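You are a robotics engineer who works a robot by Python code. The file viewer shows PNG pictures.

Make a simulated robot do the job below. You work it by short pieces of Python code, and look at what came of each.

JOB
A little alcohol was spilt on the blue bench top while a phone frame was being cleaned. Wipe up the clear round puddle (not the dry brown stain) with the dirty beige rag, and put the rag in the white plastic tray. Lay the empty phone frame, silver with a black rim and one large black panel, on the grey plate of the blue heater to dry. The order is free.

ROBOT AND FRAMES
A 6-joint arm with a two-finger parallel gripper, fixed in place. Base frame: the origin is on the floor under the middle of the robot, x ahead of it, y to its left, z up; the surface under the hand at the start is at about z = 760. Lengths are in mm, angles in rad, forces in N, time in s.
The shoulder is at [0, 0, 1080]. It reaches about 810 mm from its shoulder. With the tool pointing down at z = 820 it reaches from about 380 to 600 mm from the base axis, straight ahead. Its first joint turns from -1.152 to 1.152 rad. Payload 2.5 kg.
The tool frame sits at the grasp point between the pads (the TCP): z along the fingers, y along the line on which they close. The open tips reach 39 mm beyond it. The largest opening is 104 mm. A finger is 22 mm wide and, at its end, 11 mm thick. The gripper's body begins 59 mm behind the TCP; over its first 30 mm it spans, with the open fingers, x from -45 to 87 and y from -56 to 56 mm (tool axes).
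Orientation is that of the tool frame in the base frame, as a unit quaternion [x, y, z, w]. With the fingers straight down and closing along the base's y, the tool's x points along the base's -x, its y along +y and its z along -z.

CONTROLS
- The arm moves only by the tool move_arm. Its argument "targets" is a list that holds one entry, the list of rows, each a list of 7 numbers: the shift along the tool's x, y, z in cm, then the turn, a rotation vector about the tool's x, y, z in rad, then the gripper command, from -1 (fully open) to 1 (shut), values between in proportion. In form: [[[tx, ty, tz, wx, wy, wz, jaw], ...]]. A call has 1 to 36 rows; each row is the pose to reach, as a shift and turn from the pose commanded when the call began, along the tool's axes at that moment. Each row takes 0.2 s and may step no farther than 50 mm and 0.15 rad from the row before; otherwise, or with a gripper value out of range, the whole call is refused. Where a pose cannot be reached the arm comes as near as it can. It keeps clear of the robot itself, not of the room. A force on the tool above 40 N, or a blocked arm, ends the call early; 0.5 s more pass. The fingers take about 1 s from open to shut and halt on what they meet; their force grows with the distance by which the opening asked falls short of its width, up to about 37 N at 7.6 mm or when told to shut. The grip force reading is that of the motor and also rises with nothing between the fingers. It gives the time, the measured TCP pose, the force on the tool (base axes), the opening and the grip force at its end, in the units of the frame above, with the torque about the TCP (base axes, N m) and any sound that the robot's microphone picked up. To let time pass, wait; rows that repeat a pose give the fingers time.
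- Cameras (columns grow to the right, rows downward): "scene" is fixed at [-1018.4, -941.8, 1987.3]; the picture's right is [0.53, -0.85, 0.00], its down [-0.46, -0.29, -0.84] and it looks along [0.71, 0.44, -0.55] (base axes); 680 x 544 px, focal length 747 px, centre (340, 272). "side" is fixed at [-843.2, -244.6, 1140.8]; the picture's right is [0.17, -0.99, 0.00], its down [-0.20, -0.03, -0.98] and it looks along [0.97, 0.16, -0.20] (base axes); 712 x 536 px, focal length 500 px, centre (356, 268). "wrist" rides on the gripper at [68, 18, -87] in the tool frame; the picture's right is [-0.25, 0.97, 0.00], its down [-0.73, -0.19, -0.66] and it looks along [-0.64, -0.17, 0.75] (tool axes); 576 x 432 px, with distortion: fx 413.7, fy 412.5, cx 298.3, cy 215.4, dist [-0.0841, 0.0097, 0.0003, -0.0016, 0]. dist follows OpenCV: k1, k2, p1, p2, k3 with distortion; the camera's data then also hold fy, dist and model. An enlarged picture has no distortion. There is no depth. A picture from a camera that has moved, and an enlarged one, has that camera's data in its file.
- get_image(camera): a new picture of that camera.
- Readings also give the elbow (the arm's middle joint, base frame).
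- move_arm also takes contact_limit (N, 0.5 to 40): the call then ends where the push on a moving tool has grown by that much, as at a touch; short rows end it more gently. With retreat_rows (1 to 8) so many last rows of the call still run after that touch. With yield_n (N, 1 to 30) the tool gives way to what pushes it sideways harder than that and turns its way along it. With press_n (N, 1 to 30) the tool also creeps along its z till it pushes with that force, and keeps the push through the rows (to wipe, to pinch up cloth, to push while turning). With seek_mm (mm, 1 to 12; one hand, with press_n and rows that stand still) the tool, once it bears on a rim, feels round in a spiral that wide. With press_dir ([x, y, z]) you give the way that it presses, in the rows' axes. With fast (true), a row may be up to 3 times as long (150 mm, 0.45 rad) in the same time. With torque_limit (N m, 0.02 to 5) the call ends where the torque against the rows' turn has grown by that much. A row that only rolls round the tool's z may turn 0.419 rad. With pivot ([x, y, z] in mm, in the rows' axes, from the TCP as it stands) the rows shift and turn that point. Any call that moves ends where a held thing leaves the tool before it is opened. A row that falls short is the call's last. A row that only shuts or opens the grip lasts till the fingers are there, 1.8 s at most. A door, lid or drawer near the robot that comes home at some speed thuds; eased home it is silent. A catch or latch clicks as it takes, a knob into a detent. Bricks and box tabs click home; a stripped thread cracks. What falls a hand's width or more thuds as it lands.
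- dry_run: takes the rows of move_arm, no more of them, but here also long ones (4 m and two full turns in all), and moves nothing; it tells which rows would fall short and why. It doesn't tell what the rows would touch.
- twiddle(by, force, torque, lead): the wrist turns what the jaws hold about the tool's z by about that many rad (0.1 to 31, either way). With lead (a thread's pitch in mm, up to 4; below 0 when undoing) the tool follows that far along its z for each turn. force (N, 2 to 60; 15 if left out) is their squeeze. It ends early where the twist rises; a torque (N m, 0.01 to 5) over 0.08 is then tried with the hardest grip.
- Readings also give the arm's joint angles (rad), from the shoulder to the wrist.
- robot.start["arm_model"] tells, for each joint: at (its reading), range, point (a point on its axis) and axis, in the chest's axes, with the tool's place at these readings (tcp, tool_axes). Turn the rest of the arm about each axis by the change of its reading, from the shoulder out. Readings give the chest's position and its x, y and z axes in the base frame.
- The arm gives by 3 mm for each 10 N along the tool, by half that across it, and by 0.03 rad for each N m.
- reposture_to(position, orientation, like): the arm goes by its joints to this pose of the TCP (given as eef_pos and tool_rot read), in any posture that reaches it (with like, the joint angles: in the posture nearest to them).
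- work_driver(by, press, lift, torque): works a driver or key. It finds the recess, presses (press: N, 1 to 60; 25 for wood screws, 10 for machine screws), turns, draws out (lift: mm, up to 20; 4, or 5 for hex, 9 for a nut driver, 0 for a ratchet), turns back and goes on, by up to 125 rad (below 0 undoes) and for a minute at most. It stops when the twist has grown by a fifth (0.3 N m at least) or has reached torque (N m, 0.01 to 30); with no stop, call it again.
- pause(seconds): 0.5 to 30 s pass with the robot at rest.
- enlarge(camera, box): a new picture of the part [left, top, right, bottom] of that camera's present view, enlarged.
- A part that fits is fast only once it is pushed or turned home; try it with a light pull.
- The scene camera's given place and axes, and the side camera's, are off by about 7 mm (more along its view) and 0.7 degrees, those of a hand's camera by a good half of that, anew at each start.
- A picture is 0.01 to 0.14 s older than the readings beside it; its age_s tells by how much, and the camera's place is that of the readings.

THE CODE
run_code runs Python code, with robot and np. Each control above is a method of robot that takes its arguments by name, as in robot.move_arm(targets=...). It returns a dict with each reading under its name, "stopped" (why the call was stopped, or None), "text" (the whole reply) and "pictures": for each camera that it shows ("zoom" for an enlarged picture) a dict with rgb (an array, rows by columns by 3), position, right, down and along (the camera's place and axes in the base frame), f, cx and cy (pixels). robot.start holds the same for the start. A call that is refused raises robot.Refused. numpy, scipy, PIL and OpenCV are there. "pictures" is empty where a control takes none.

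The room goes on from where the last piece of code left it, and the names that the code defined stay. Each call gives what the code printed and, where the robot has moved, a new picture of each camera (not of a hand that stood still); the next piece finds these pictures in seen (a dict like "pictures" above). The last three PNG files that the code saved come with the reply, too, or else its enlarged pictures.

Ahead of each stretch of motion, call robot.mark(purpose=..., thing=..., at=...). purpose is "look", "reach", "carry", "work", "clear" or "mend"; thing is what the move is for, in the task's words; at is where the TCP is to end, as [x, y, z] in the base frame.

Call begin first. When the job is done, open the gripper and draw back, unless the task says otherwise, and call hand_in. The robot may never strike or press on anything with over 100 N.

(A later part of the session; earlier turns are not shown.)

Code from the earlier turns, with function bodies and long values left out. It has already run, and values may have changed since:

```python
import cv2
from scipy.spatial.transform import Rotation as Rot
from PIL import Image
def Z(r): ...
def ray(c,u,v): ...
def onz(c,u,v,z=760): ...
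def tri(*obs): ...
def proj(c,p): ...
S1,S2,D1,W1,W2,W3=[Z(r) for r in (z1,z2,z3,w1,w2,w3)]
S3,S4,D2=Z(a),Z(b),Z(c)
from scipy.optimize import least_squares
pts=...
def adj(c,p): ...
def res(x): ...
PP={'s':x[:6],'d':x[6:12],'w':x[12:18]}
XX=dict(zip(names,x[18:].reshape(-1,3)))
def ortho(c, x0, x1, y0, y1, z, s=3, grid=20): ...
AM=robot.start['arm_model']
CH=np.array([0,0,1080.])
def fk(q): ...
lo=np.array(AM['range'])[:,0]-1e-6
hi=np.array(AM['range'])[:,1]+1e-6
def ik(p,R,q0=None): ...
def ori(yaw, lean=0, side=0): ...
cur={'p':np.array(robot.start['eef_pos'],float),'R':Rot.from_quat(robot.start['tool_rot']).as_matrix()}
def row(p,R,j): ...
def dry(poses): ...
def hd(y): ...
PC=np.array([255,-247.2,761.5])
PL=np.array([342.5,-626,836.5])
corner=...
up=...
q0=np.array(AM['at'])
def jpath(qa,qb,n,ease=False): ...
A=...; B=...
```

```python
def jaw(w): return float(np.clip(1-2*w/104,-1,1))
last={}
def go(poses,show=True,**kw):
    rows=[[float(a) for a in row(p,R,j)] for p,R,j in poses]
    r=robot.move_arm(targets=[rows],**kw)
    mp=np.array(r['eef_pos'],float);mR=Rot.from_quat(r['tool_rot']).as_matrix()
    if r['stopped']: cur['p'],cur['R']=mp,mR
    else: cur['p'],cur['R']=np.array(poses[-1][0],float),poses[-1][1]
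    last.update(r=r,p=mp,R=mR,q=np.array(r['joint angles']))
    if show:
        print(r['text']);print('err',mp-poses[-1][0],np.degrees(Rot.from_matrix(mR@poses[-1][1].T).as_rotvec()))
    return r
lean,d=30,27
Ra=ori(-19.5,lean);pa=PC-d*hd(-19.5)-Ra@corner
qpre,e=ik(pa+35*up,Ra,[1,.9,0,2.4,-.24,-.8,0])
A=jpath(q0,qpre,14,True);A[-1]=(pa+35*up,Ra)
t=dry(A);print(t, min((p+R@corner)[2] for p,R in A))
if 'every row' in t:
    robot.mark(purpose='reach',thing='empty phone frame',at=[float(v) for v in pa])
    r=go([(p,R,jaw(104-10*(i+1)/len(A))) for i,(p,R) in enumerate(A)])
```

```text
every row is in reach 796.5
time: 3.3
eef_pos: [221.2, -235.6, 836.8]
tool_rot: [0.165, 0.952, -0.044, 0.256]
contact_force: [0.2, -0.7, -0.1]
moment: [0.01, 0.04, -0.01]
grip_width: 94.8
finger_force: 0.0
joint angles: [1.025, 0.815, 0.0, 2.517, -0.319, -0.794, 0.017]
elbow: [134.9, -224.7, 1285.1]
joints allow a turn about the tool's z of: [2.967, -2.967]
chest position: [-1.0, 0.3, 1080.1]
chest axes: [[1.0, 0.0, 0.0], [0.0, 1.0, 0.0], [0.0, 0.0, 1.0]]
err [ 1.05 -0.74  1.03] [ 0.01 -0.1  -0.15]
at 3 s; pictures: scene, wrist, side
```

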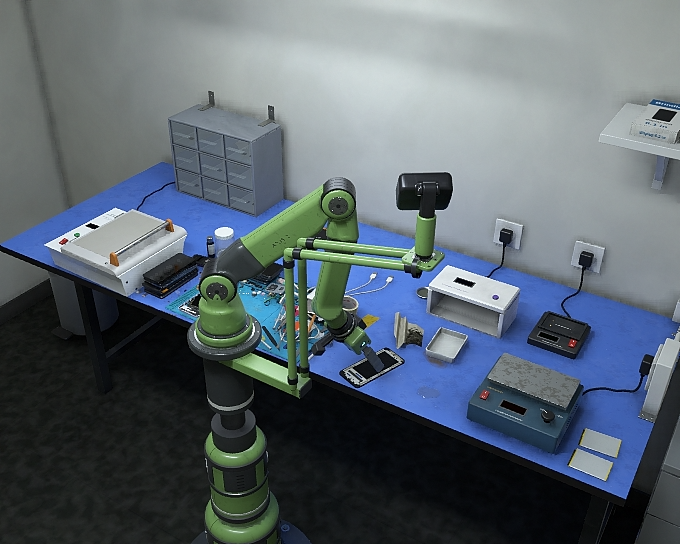

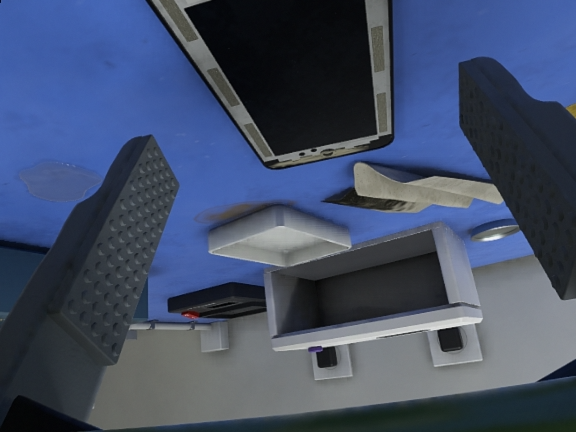

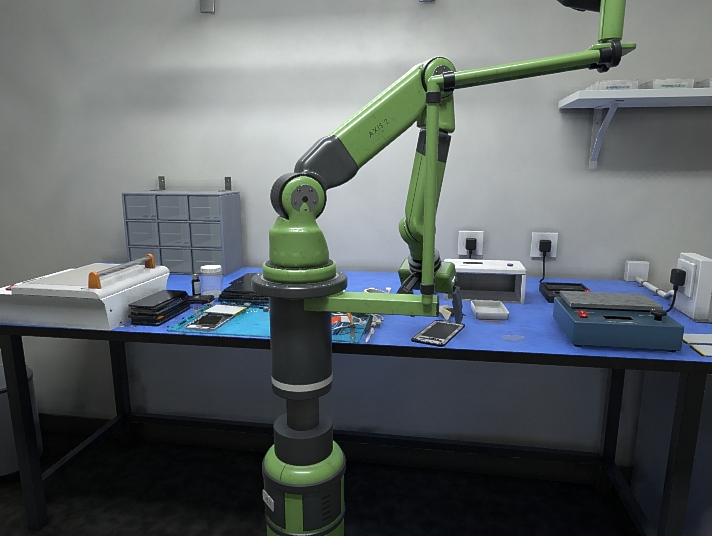

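```python
wv2=seen['wrist'];T2=(last['p'].copy(),last['R'].copy())
W4=Z(robot.enlarge(camera='wrist',box=[130,0,420,218]))
W5=Z(robot.enlarge(camera='wrist',box=[310,120,520,278]))
S5=Z(robot.enlarge(camera='scene',box=[310,310,420,398]))
for n in('phcam','phdot1','phdot2','ragL','ragtip','rid2near','puddle'): print(n,proj(W4,XX[n]),proj(W5,XX[n]))
for s in(-1,1):
  for xx in(11,-11):
    P=T2[0]+T2[1]@np.array([xx,s*47.4,39]);print(s,xx,P,proj(wv2,P),proj(adj(S5,PP['s']),P))
```

```text
phcam [385.52 309.99] [39.83 97.05]
phdot1 [360.31 304.58] [ 4.98 89.57]
phdot2 [337.79 312.15] [-26.13 100.04]
ragL [375.73 400.79] [ 26.3  222.54]
ragtip [442.36 327.39] [118.38 121.1 ]
rid2near [447.92 386.46] [126.06 202.73]
puddle [-128.23  365.49] [-670.17  173.75]
-1 11 [ 214.72 -283.59  797.51] [158.56 134.85] [419.28 378.04]
-1 -11 [ 232.64 -290.    808.54] [184.97 183.8 ] [456.61 336.98]
1 11 [ 246.61 -194.31  797.58] [436.86  68.51] [266.66 258.46]
1 -11 [ 264.53 -200.72  808.61] [439.99 128.73] [303.07 219.01]
at 3 s; pictures: 031_zoom.png, 032_zoom.png, 033_zoom.png
```

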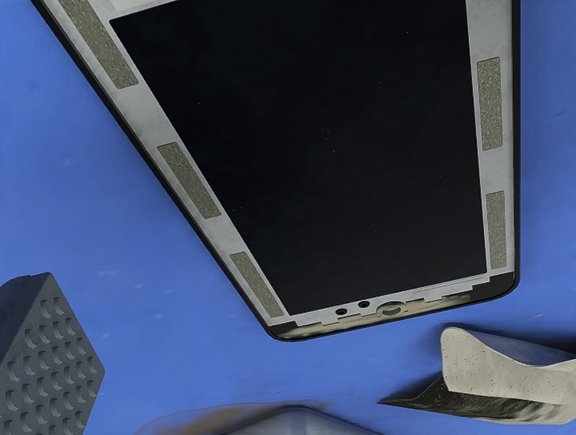

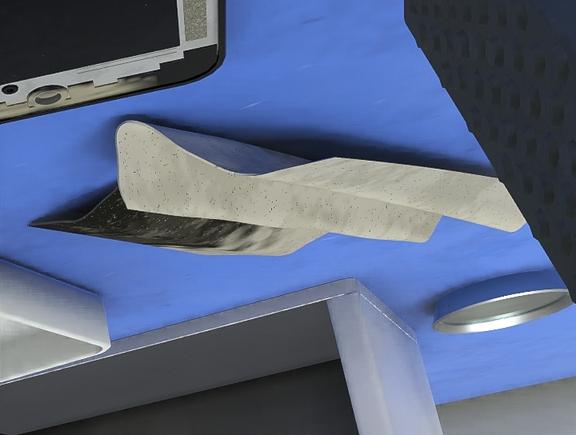

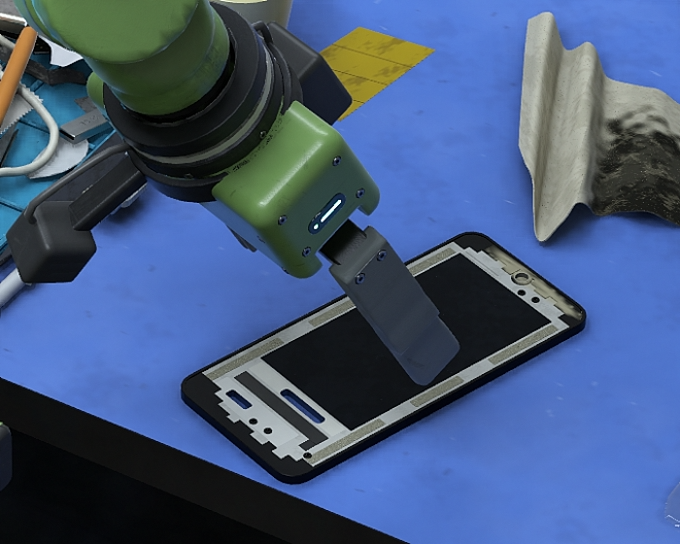

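```python
def adjw(c,p):
    B=np.array([c['right'],c['down'],c['along']]).T
    return adj(c,np.r_[B@p[:3],B@p[3:]])
def cam(k,c,P=None):
    P=P or PP
    return adjw(c,P['w']) if k=='w' else adj(c,P[k])
pts['phcam'].append(('w',W4,391,309));pts['phdot1'].append(('w',W4,363.5,304));pts['phdot2'].append(('w',W4,341,311.5))
pts['ragL'].append(('w',W5,28,224));pts['ragtip'].append(('w',W5,128,121));pts['rid2near'].append(('w',W5,127,208))
pts['rid2far'].append(('w',W5,422,242));pts['rid1far'].append(('w',W5,512,232));pts['val12far'].append(('w',W5,443,215))
pts['puddle'].append(('w',wv2,60,181))
pts['pnNR']=[('w',W4,109,20),('s',S4,280,337)]
pts['pnFR']=[('w',W4,290,316),('s',S4,505,218),('w',W2,386,153)]
pts['pnFL']=[('w',W4,487,273),('s',S4,405,143),('w',W2,516,164)]
names=list(pts)
T1=(np.array(robot.start['eef_pos']),Rot.from_quat(robot.start['tool_rot']).as_matrix());wv1=robot.start['pictures']['wrist']
fing=[(T2,wv2,94.8,-1,11,151,135),(T2,wv2,94.8,-1,-11,179,184),(T2,wv2,94.8,1,11,459,63),(T2,wv2,94.8,1,-11,460,123),
      (T1,wv1,104,-1,11,141,136),(T1,wv1,104,-1,-11,169,185),(T1,wv1,104,1,11,473,59),(T1,wv1,104,1,-11,473,120)]
X0=np.array([tri(*[o[1:] for o in pts[n]])[0] for n in names])
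def res2(x):
    P={'s':x[:6],'d':x[6:12],'w':x[12:18]};g=x[18];X=x[19:].reshape(-1,3);r=[]
    for n,p in zip(names,X):
        for k,c,u,v in pts[n]:
            o,d=ray(cam(k,c,P),u,v);e=(p-o)-d*(d@(p-o));r+=list(e/0.6)
    for T,c,w,s,xx,u,v in fing:
        p=T[0]+T[1]@np.array([xx,s*(w/2+g),39]);o,d=ray(cam('w',c,P),u,v);e=(p-o)-d*(d@(p-o));r+=list(e/0.8)
    r.append((g-1.5)/1.5)
    for k,s in(('s',1),('d',1),('w',.55)):
        r+=list(P[k][:3]/(5*s))+list(P[k][3:]/(0.008*s))
    r.append((X[names.index('puddle')][2]-760.5)/3)
    for grp in(('plBL','plBR','plFR','plFL'),('phdot1','phdot2','phdot3','phdot4','pnNR','pnFR','pnFL')):
        zz=[X[names.index(n)][2] for n in grp];r+=list((np.array(zz)-np.mean(zz))/0.5)
    return np.array(r)
sol=least_squares(res2,np.r_[np.zeros(19),X0.ravel()],loss='soft_l1',x_scale=np.r_[[1,1,1,.002,.002,.002]*3,1,np.ones(X0.size)],max_nfev=40)
x=sol.x;PP={'s':x[:6],'d':x[6:12],'w':x[12:18]};print('g',x[18])
for k in PP: print(k,PP[k][:3],np.degrees(PP[k][3:]))
XX=dict(zip(names,x[19:].reshape(-1,3)))
for n in names: print(n,XX[n],tri(*[(cam(k,c),u,v) for k,c,u,v in pts[n]])[1])
zt=XX['pnNR'][2]
for uv in((30,0),(270,334),(521,0),(520,275)):
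    P=onz(cam('w',W4),*uv,zt);print(uv,P,(P-pa)@hd(-19.5),(P-pa)@hd(70.5))
```

```text
g 2.391108224884411
s [-6.86  0.74 -0.56] [-0.02 -0.25 -0.04]
d [-2.78  3.53 -0.61] [ 0.29  0.17 -0.18]
w [-2.47 -0.04  6.21] [ 0.25  0.15 -0.42]
ragL [ 397.4  -317.76  761.07] [0.12 0.13 0.24 0.17]
puddle [ 248.82 -409.54  760.42] [1.03 0.61 0.47 0.32]
phcam [ 326.86 -274.65  764.5 ] [0.21 0.45 0.62 0.38]
phdot1 [ 318.15 -278.7   764.67] [0.07 0.08 0.08]
phdot2 [ 317.28 -285.94  764.64] [0.03 0.08 0.05]
phdot3 [ 190.4  -225.83  764.7 ] [0.2 0.2]
phdot4 [ 188.61 -233.37  764.62] [0.14 0.14]
plBL [ 399.65 -535.02  834.13] [0.05 0.05]
plBR [ 398.3  -725.05  833.89] [0.07 0.07]
plFR [ 288.72 -724.52  833.99] [0.25 0.25]
plFL [ 289.52 -535.59  834.07] [0.56 0.56]
htFL [ 209.53 -525.65  816.44] [0.38 0.38]
htFR [ 207.97 -733.33  815.96] [0.01 0.01]
trFL [ 373.45 -339.62  779.81] [0.44 0.75 0.57]
trBL [ 478.81 -333.2   779.6 ] [0.51 0.69 1.02]
trBR [ 483.49 -408.91  779.78] [0.39 0.85 0.55]
trFR [ 376.62 -417.    780.1 ] [0.01 0.01]
ragR [ 489.58 -189.75  764.76] [0.23 0.23]
ragBL [ 467.77 -289.57  760.84] [0.06 0.06]
ragB2 [ 468.6  -265.93  769.77] [0.05 0.05]
rid1far [ 485.14 -202.31  775.89] [0.38 0.33 0.31]
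rid2far [ 477.43 -226.59  773.72] [0.34 0.26 0.24]
val12far [ 477.28 -217.58  766.9 ] [0.8  2.71 2.27]
val23far [ 473.53 -239.27  761.62] [0.07 0.07]
rid2near [ 373.04 -278.    775.76] [0.89 0.83 0.47]
ragtip [ 354.86 -268.37  762.54] [0.59 0.57 0.32 0.72]
pnNR [ 205.15 -261.05  764.96] [0.04 0.04]
pnFR [ 308.63 -298.13  764.62] [0.12 0.12 0.06]
pnFL [ 327.77 -244.37  764.52] [0.24 0.39 0.42]
(30, 0) [ 195.12 -268.04  764.96] -12.511711095876203 -39.62999083162702
(270, 334) [ 313.16 -308.7   764.96] 112.32388529141329 -38.56063650150037
(521, 0) [ 244.61 -205.1   764.96] 13.129959337345635 36.21404382344299
(520, 275) [ 334.97 -237.14  764.96] 108.99376557153377 36.179333976652444
at 3 s; pictures: none, as the robot has not moved
```

```python
pa2=pa-1.0*hd(70.5)+1.0*hd(-19.5)
zs=[30,25,20,15,11,7.5,5,3,1.5,0.5,-0.3,-1.1,-1.9,-2.7,-3.5,-4.2]
r=go([(pa2+z*up,Ra,jaw(94)) for z in zs],contact_limit=3)
print('corner',last['p']+last['R']@corner)
```

```text
time: 7.1
eef_pos: [219.7, -235.1, 798.3]
tool_rot: [0.165, 0.952, -0.044, 0.256]
contact_force: [-0.7, 0.6, -0.5]
moment: [-0.01, 0.03, -0.02]
grip_width: 94.8
finger_force: 0.1
joint angles: [1.025, 0.967, 0.0, 2.468, -0.232, -0.902, -0.026]
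elbow: [147.7, -242.4, 1249.3]
joints allow a turn about the tool's z of: [2.967, -2.967]
chest position: [-1.0, 0.3, 1080.1]
chest axes: [[1.0, 0.0, 0.0], [0.0, 1.0, 0.0], [0.0, 0.0, 1.0]]
stopped in row 16: the force on the tool changed by as much as was asked; the commanded pose now lies on the row's line, as far along as the tool got
err [-1.06  1.03  1.73] [ 0.01 -0.1  -0.15]
corner [ 229.16 -238.45  759.04]
at 7 s; pictures: scene, wrist, side
```

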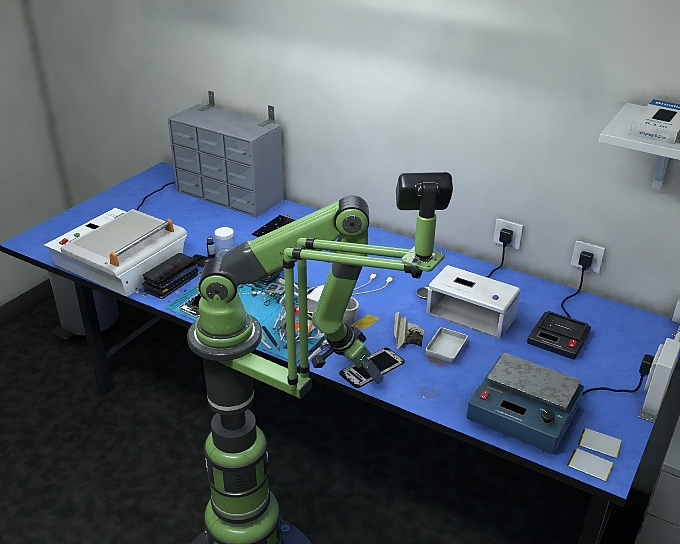

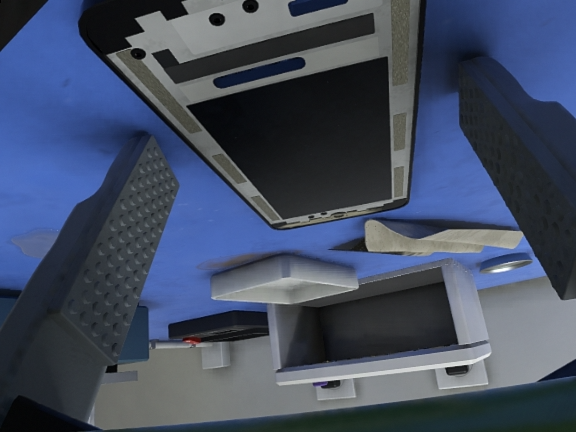

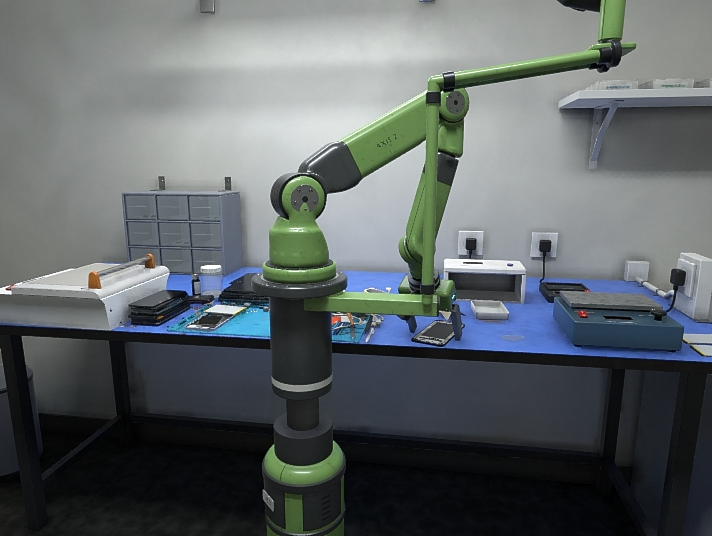

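```python
cur['p']=np.array([pa2[0],pa2[1],last['p'][2]]);cur['R']=Ra
pg=cur['p']+0.4*up
r=go([(pg,Ra,jaw(w)) for w in (86,78,71,66,66)])
wv3=r['pictures'].get('wrist') or robot.get_image(camera='wrist')['pictures']['wrist'];T3=(last['p'].copy(),last['R'].copy())
S6=Z(robot.enlarge(camera='scene',box=[310,310,420,398]))
D3=Z(robot.enlarge(camera='side',box=[385,280,495,363]))
```

```text
time: 9.5
eef_pos: [219.7, -235.1, 798.1]
tool_rot: [0.165, 0.952, -0.044, 0.256]
contact_force: [-1.0, 0.1, -1.1]
mean force: [0.28, 0.0, -0.01]
moment: [-0.02, 0.0, 0.0]
grip_width: 74.7
finger_force: 35.4
joint angles: [1.025, 0.967, 0.0, 2.468, -0.232, -0.902, -0.026]
elbow: [147.7, -242.4, 1249.3]
joints allow a turn about the tool's z of: [2.967, -2.967]
chest position: [-1.0, 0.3, 1080.1]
chest axes: [[1.0, 0.0, 0.0], [0.0, 1.0, 0.0], [0.0, 0.0, 1.0]]
err [-1.06  1.03 -0.6 ] [ 0.01 -0.1  -0.15]
at 10 s; pictures: scene, wrist, side, 038_zoom.png, 039_zoom.png
```

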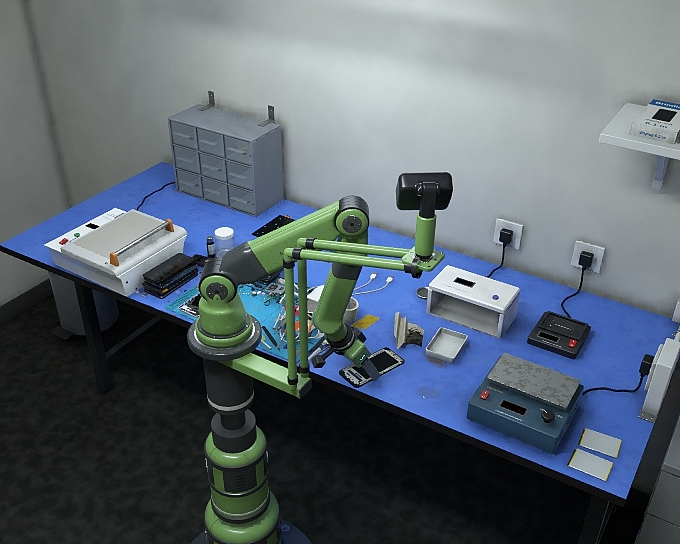

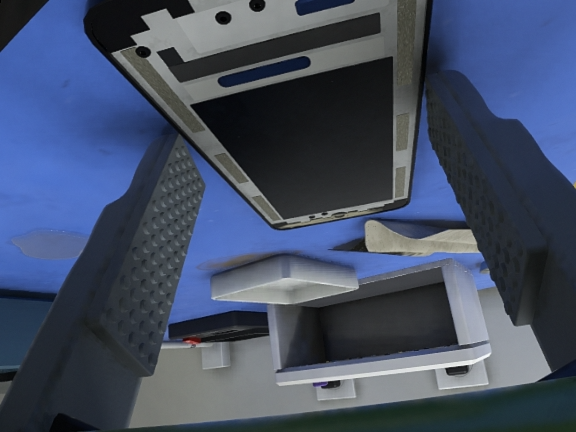

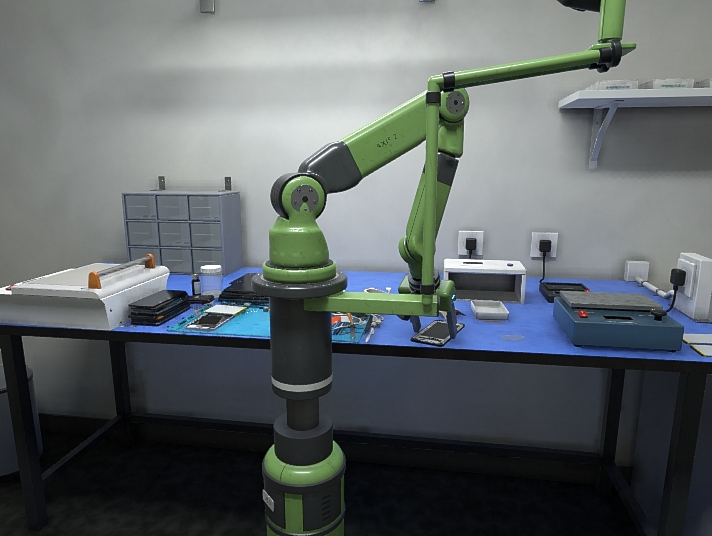

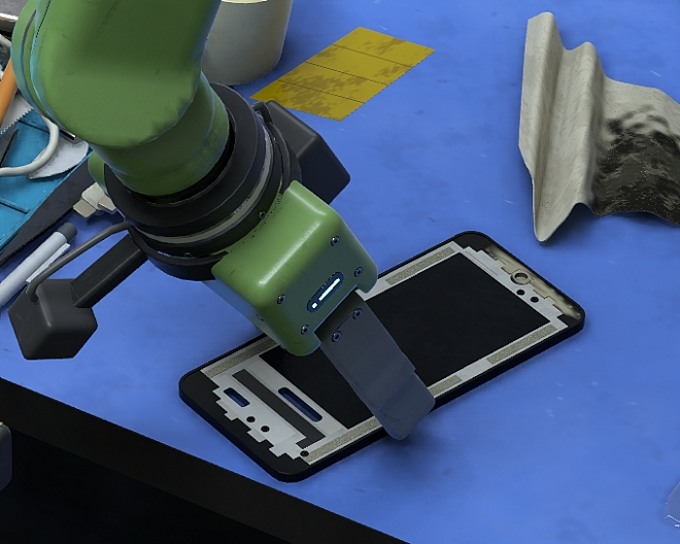

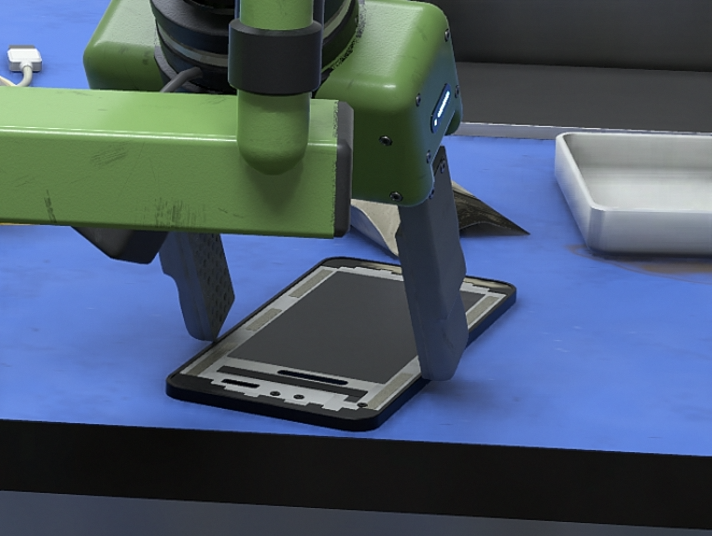

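```python
PCn=np.array([257.5,-249.3,760.]);ph_t=[T3[1].T@(PCn+a*hd(-19.6)+b*hd(70.4)-T3[0]) for a in(-80,80) for b in(-37.5,37.5)]
Rb=ori(-90,30);pb=np.array([341,-587,872.1])
print(ik(pb,Rb,[.95,1.3,0,.6,-.67,.9,.6]))
robot.mark(purpose='carry',thing='empty phone frame',at=[float(v) for v in pb])
r=go([(pg+z*up+s*np.array([1,-1,0]),Ra,jaw(66)) for z,s in((3,0),(9,0),(18,1),(28,2.5),(38,4))])
```

```text
(array([ 0.96,  1.36,  0.  ,  0.57, -0.66,  0.95,  0.58]), np.float64(0.0014551703836652595))
time: 11.0
eef_pos: [224.0, -240.2, 837.0]
tool_rot: [0.165, 0.952, -0.044, 0.256]
contact_force: [-0.8, -0.9, 0.0]
moment: [0.01, 0.02, -0.04]
grip_width: 69.1
finger_force: 0.3
joint angles: [1.019, 0.812, 0.0, 2.496, -0.337, -0.768, 0.031]
elbow: [135.5, -217.7, 1287.0]
joints allow a turn about the tool's z of: [2.967, -2.967]
chest position: [-1.0, 0.3, 1080.1]
chest axes: [[1.0, 0.0, 0.0], [0.0, 1.0, 0.0], [0.0, 0.0, 1.0]]
err [-0.76 -0.07  0.3 ] [ 0.01 -0.1  -0.15]
at 11 s; pictures: scene, wrist, side
```

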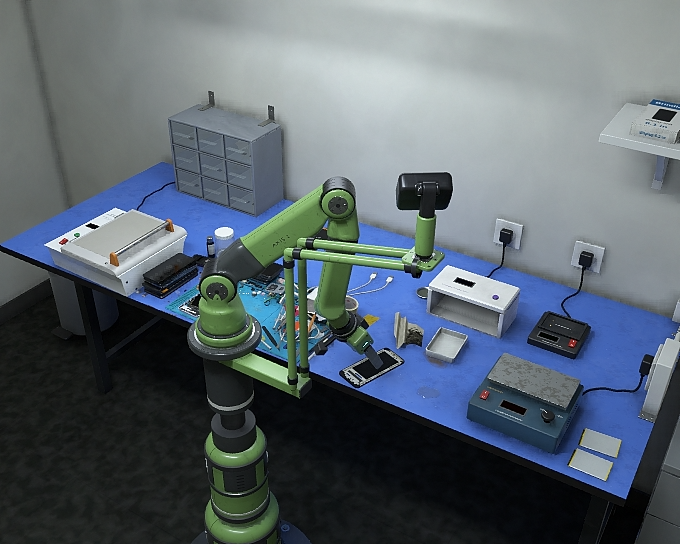

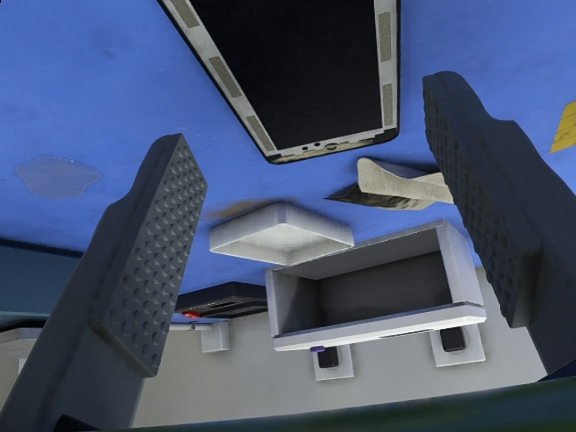

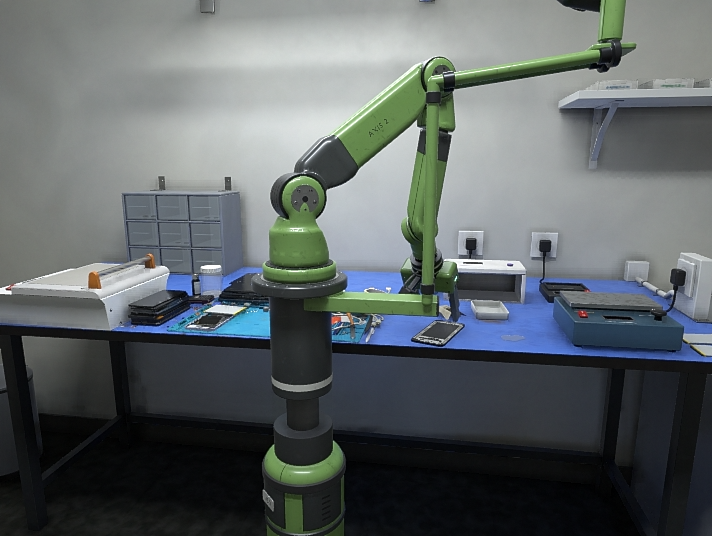

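```python
print(r['stopped'])
wv4=seen['wrist'];T4=(last['p'].copy(),last['R'].copy())
S7=Z(robot.enlarge(camera='scene',box=[310,310,420,398]))
W6=Z(robot.enlarge(camera='wrist',box=[110,115,250,220]))
D4=Z(robot.enlarge(camera='side',box=[385,280,495,363]))
```

```text
None
at 11 s; pictures: 043_zoom.png, 044_zoom.png, 045_zoom.png
```

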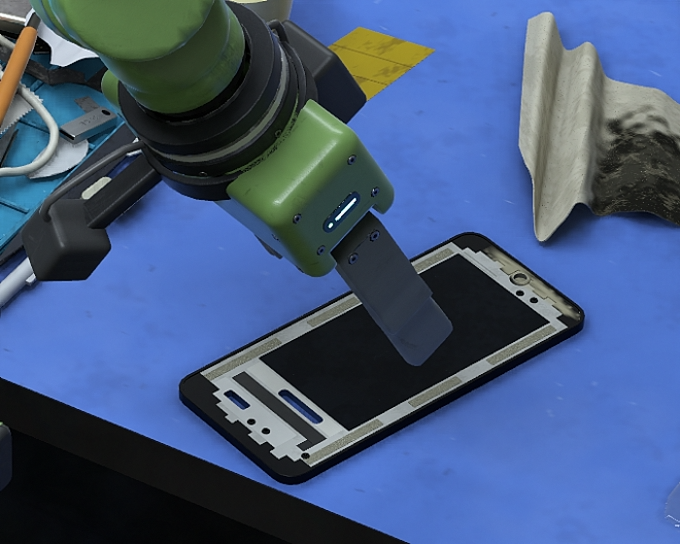

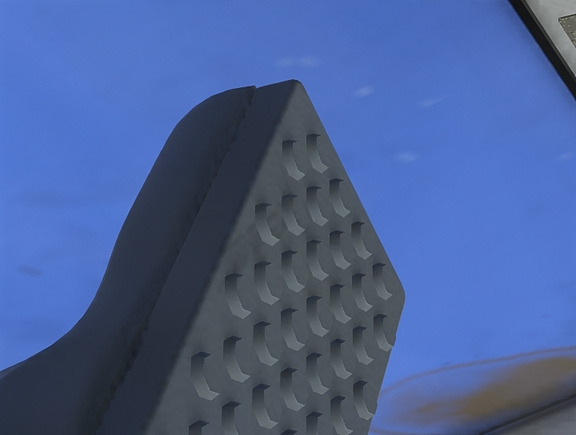

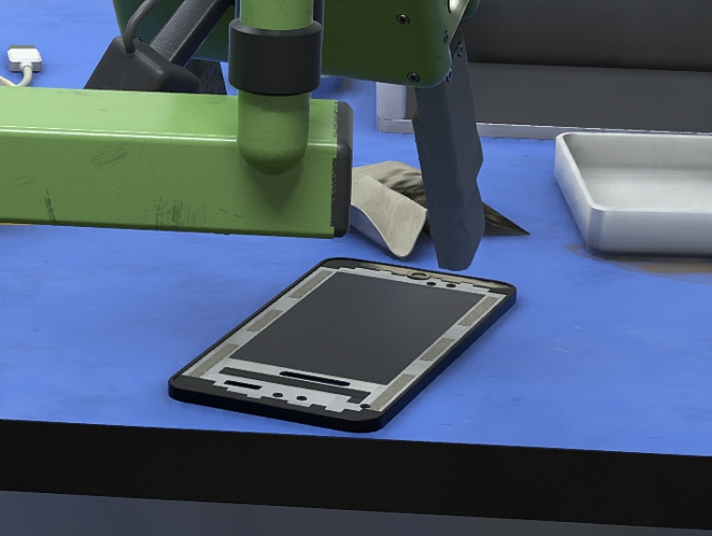

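```python
def crop(c,box,s,name,g=0.6):
    im=c['rgb'][box[1]:box[3],box[0]:box[2]].astype(float)/255
    im=(im**g*255).astype('u1');Image.fromarray(cv2.resize(im,None,fx=s,fy=s,interpolation=cv2.INTER_CUBIC)).save(name)
crop(wv3,[120,80,250,200],6,'c1.png');crop(wv3,[380,30,510,150],6,'c2.png');crop(D3,[150,280,500,440],3,'c3.png')
```

```text
at 11 s; pictures: c1.png, c2.png, c3.png
```

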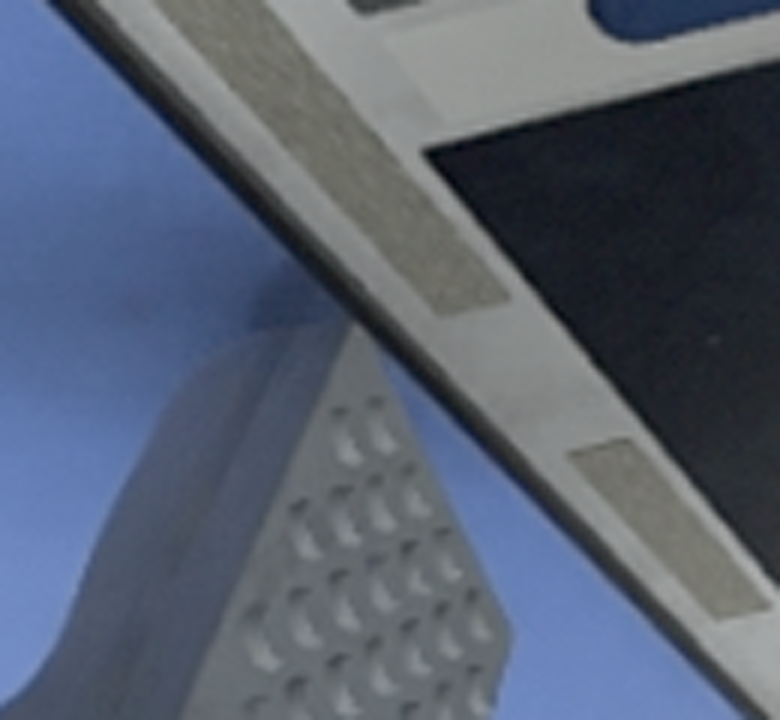

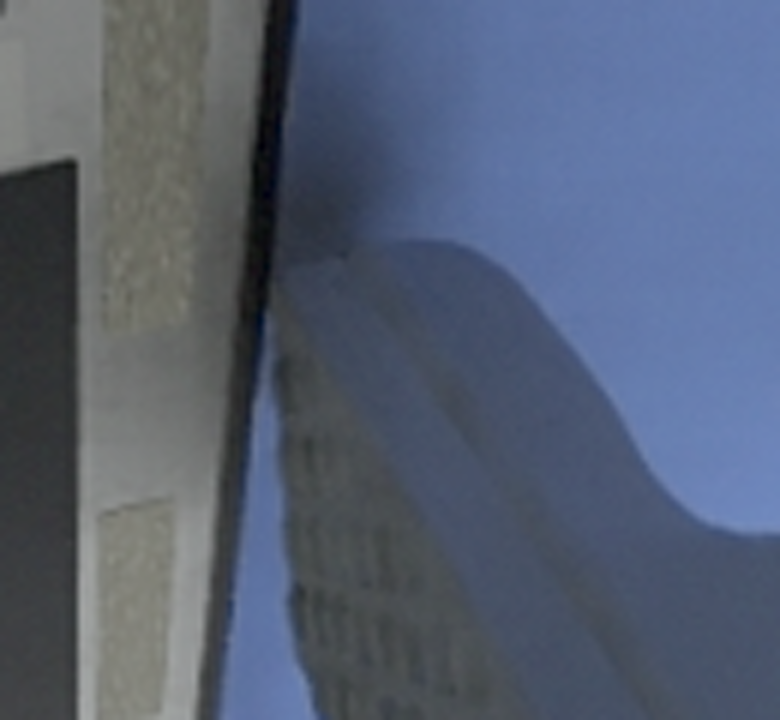

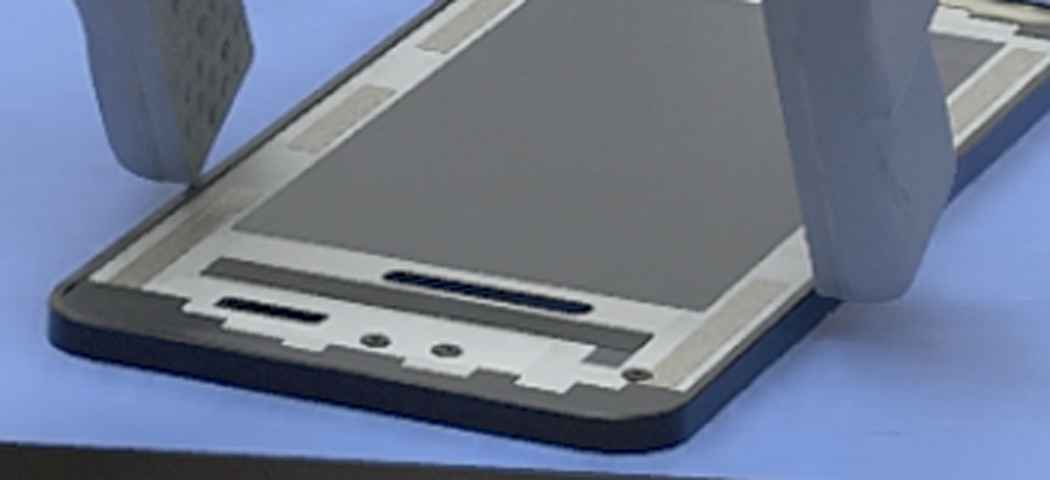

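```python
fing2=[(T,'w',c,w,s,xx,u,v) for T,c,w,s,xx,u,v in fing]+[
 (T4,'w',W6,69.1,-1,11,299,80),(T4,'w',W6,69.1,-1,-11,406,294),
 (T3,'d',D3,74.7,1,11,150+195/3,280+184/3),(T3,'d',D3,74.7,-1,11,150+812/3,280+292/3),
 (T4,'d',D4,69.1,-1,11,438,267)]
def res3(x):
    P={'s':x[:6],'d':x[6:12],'w':x[12:18]};g,hw,L=x[18:21];X=x[21:].reshape(-1,3);r=[]
    for n,p in zip(names,X):
        for k,c,u,v in pts[n]:
            o,d=ray(cam(k,c,P),u,v);e=(p-o)-d*(d@(p-o));r+=list(e/0.6)
    for T,k,c,w,s,xx,u,v in fing2:
        p=T[0]+T[1]@np.array([np.sign(xx)*hw,s*(w/2+g),L]);o,d=ray(cam(k,c,P),u,v);e=(p-o)-d*(d@(p-o));r+=list(e/0.6)
    r.append((g-1)/1.5)
    for k,s in(('s',1),('d',1),('w',.55)):
        r+=list(P[k][:3]/(5*s))+list(P[k][3:]/(0.008*s))
    r.append((X[names.index('puddle')][2]-760.5)/3)
    for grp in(('plBL','plBR','plFR','plFL'),('phdot1','phdot2','phdot3','phdot4','pnNR','pnFR','pnFL')):
        zz=[X[names.index(n)][2] for n in grp];r+=list((np.array(zz)-np.mean(zz))/0.5)
    return np.array(r)
X0=np.array([XX[n] for n in names])
sol=least_squares(res3,np.r_[x[:18],1,10,36,X0.ravel()],loss='soft_l1',x_scale=np.r_[[1,1,1,.002,.002,.002]*3,1,1,1,np.ones(X0.size)],max_nfev=40)
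x3=sol.x;PP={'s':x3[:6],'d':x3[6:12],'w':x3[12:18]};print('g,hw,L',x3[18:21],sol.cost)
for k in PP: print(k,PP[k][:3],np.degrees(PP[k][3:]))
XX=dict(zip(names,x3[21:].reshape(-1,3)))
for n in names: print(n,XX[n],tri(*[(cam(k,c),u,v) for k,c,u,v in pts[n]])[1])
print('corner then',T3[0]+T3[1]@np.array([x3[19],0,x3[20]]))
zt=XX['pnNR'][2]+1
for uv in((158,0),(264,160),(402,0),(400,132)):
    P=onz(cam('w',wv4),*uv,zt);print(uv,P,(P-pa)@hd(-19.5),(P-pa)@hd(70.5))
```

```text
g,hw,L [ 0.69  9.97 32.44] 51.696068681938215
s [-3.67  0.75 -0.01] [ 0.03 -0.19 -0.07]
d [-3.1   5.26  0.89] [ 0.21  0.17 -0.25]
w [-1.99  3.51  5.99] [ 0.61 -0.02 -0.36]
ragL [ 397.23 -318.32  762.7 ] [0.15 0.12 0.3  0.26]
puddle [ 248.62 -409.98  762.25] [1.12 0.54 0.53 0.34]
phcam [ 327.08 -275.19  766.17] [0.15 0.44 0.49 0.33]
phdot1 [ 318.34 -279.25  766.45] [0.12 0.1  0.09]
phdot2 [ 317.45 -286.49  766.42] [0.14 0.06 0.1 ]
phdot3 [ 190.91 -226.13  766.28] [0.25 0.25]
phdot4 [ 189.12 -233.67  766.18] [0.08 0.08]
plBL [ 398.64 -535.42  836.24] [0.03 0.03]
plBR [ 396.82 -725.2   836.15] [0.12 0.12]
plFR [ 287.61 -724.63  836.22] [0.24 0.24]
plFL [ 288.83 -535.91  836.19] [0.53 0.53]
htFL [ 209.41 -525.93  818.27] [0.35 0.35]
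htFR [ 206.95 -733.38  818.32] [0.07 0.07]
trFL [ 373.46 -340.11  781.41] [0.41 0.79 0.61]
trBL [ 478.3  -333.81  781.29] [0.44 0.69 0.91]
trBR [ 482.76 -409.4   781.51] [0.29 0.95 0.71]
trFR [ 376.3  -417.46  781.86] [0.01 0.01]
ragR [ 488.97 -190.71  766.72] [0.25 0.25]
ragBL [ 467.32 -290.23  762.56] [0.02 0.02]
ragB2 [ 468.22 -266.63  771.48] [0. 0.]
rid1far [ 484.79 -203.21  777.59] [0.44 0.32 0.4 ]
rid2far [ 477.09 -227.42  775.37] [0.44 0.25 0.3 ]
val12far [ 477.04 -218.32  768.5 ] [0.69 2.7  2.3 ]
val23far [ 473.08 -240.05  763.42] [0.02 0.02]
rid2near [ 373.04 -278.6   777.56] [0.98 0.9  0.57]
ragtip [ 355.03 -268.89  764.18] [0.58 0.53 0.23 0.66]
pnNR [ 205.63 -261.68  766.79] [0.15 0.15]
pnFR [ 308.78 -298.67  766.4 ] [0.25 0.25 0.17]
pnFL [ 328.05 -244.94  766.31] [0.4  0.44 0.45]
corner then [ 226.9  -237.65  765.04]
(158, 0) [ 203.4  -270.    767.79] -4.05737343430028 -38.7191795887325
(264, 160) [ 311.83 -309.3   767.79] 111.27557220764595 -39.5689862415453
(402, 0) [ 253.15 -207.29  767.79] 21.90779416667156 37.00831618260432
(400, 132) [ 338.35 -238.02  767.79] 112.47343938756813 36.47940353220771
at 11 s; pictures: none, as the robot has not moved
```

```python
pa3=pa-1.2*hd(70.5)+8*hd(-19.5);pa3[2]=793.3
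robot.mark(purpose='mend',thing='empty phone frame',at=[float(v) for v in pa3])
zs=[39,34,29,24,19,14.5,10.5,7.5,5.5,4,2.8,1.8,0.9,0,0,0,0]
ws=[80,90]+[90]*30
p0=cur['p'].copy()
r=go([(pa3+z*up+(p0-pa3)*[1,1,0]*max(0,1-(i+1)/4),Ra,jaw(w)) for i,(z,w) in enumerate(zip(zs,ws))],contact_limit=7)
D5=Z(robot.enlarge(camera='side',box=[395,295,475,355]))
```

```text
time: 14.1
eef_pos: [227.2, -238.0, 797.8]
tool_rot: [0.166, 0.951, -0.044, 0.256]
contact_force: [-0.6, 0.2, 0.8]
moment: [-0.01, -0.01, -0.01]
grip_width: 89.4
finger_force: 0.0
joint angles: [1.007, 0.965, 0.0, 2.447, -0.237, -0.88, -0.012]
elbow: [152.3, -239.8, 1247.1]
joints allow a turn about the tool's z of: [2.967, -2.967]
chest position: [-1.0, 0.3, 1080.1]
chest axes: [[1.0, 0.0, 0.0], [0.0, 1.0, 0.0], [0.0, 0.0, 1.0]]
stopped in row 13: the force on the tool changed by as much as was asked; the commanded pose now lies on the row's line, as far along as the tool got
err [-0.09  0.66  4.5 ] [ 0.03 -0.14 -0.28]
at 14 s; pictures: scene, wrist, side, 047_zoom.png
```

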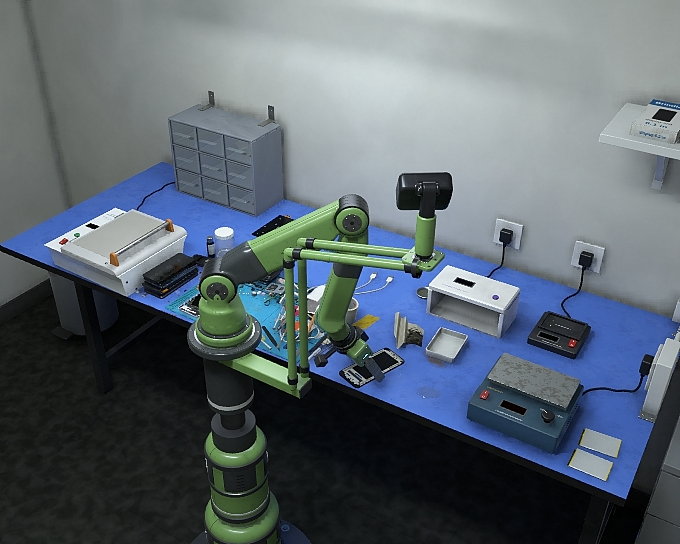

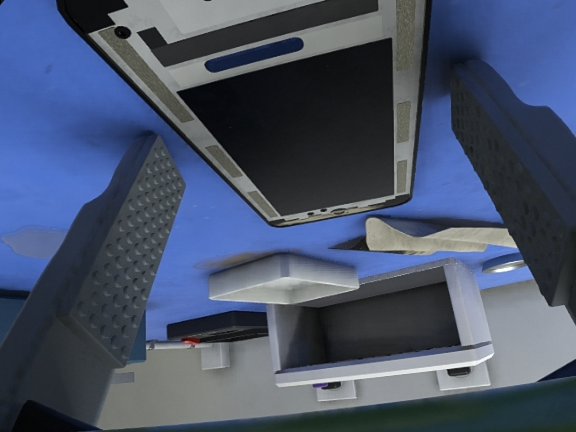

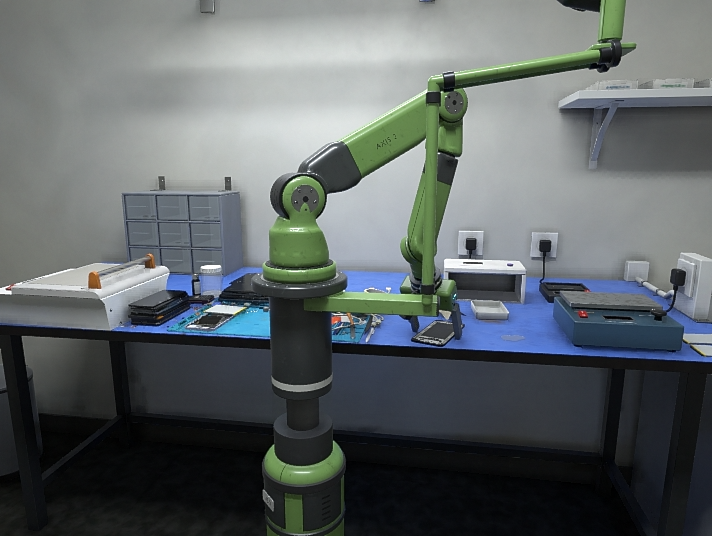

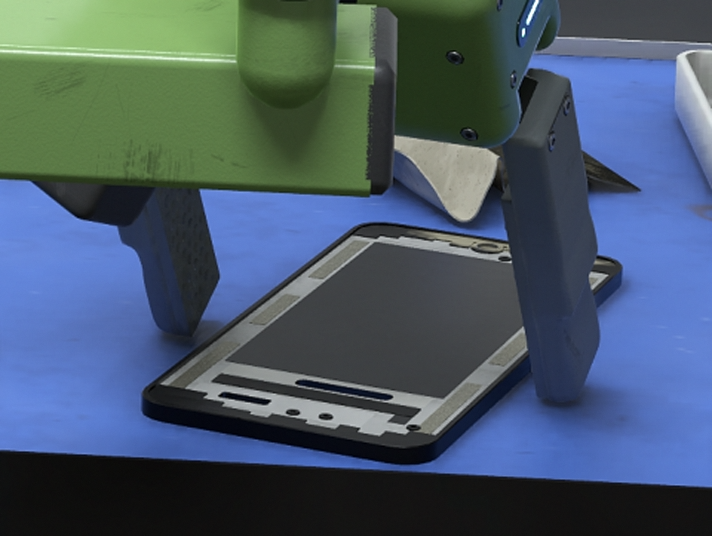

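```python
cur['p']=np.array([pa3[0],pa3[1],last['p'][2]]);cur['R']=Ra
T5=(last['p'].copy(),last['R'].copy());wv5=seen['wrist']
W7=Z(robot.enlarge(camera='wrist',box=[100,80,230,178]))
W8=Z(robot.enlarge(camera='wrist',box=[390,10,520,108]))
S8=Z(robot.enlarge(camera='scene',box=[295,315,405,403]))
def gam(c,g=.6): return ((c['rgb']/255.)**g*255).astype('u1')
Image.fromarray(np.hstack([gam(W7),gam(W8)[:W7['rgb'].shape[0]]]) if W7['rgb'].shape==W8['rgb'].shape else np.hstack([cv2.resize(gam(W7),(576,432)),cv2.resize(gam(W8),(576,432))])).save('c1.png')
crop(S8,[0,0,680,544],1.6,'c2.png');crop(D5,[110,270,640,470],2.4,'c3.png')
```

```text
at 14 s; pictures: c1.png, c2.png, c3.png
```

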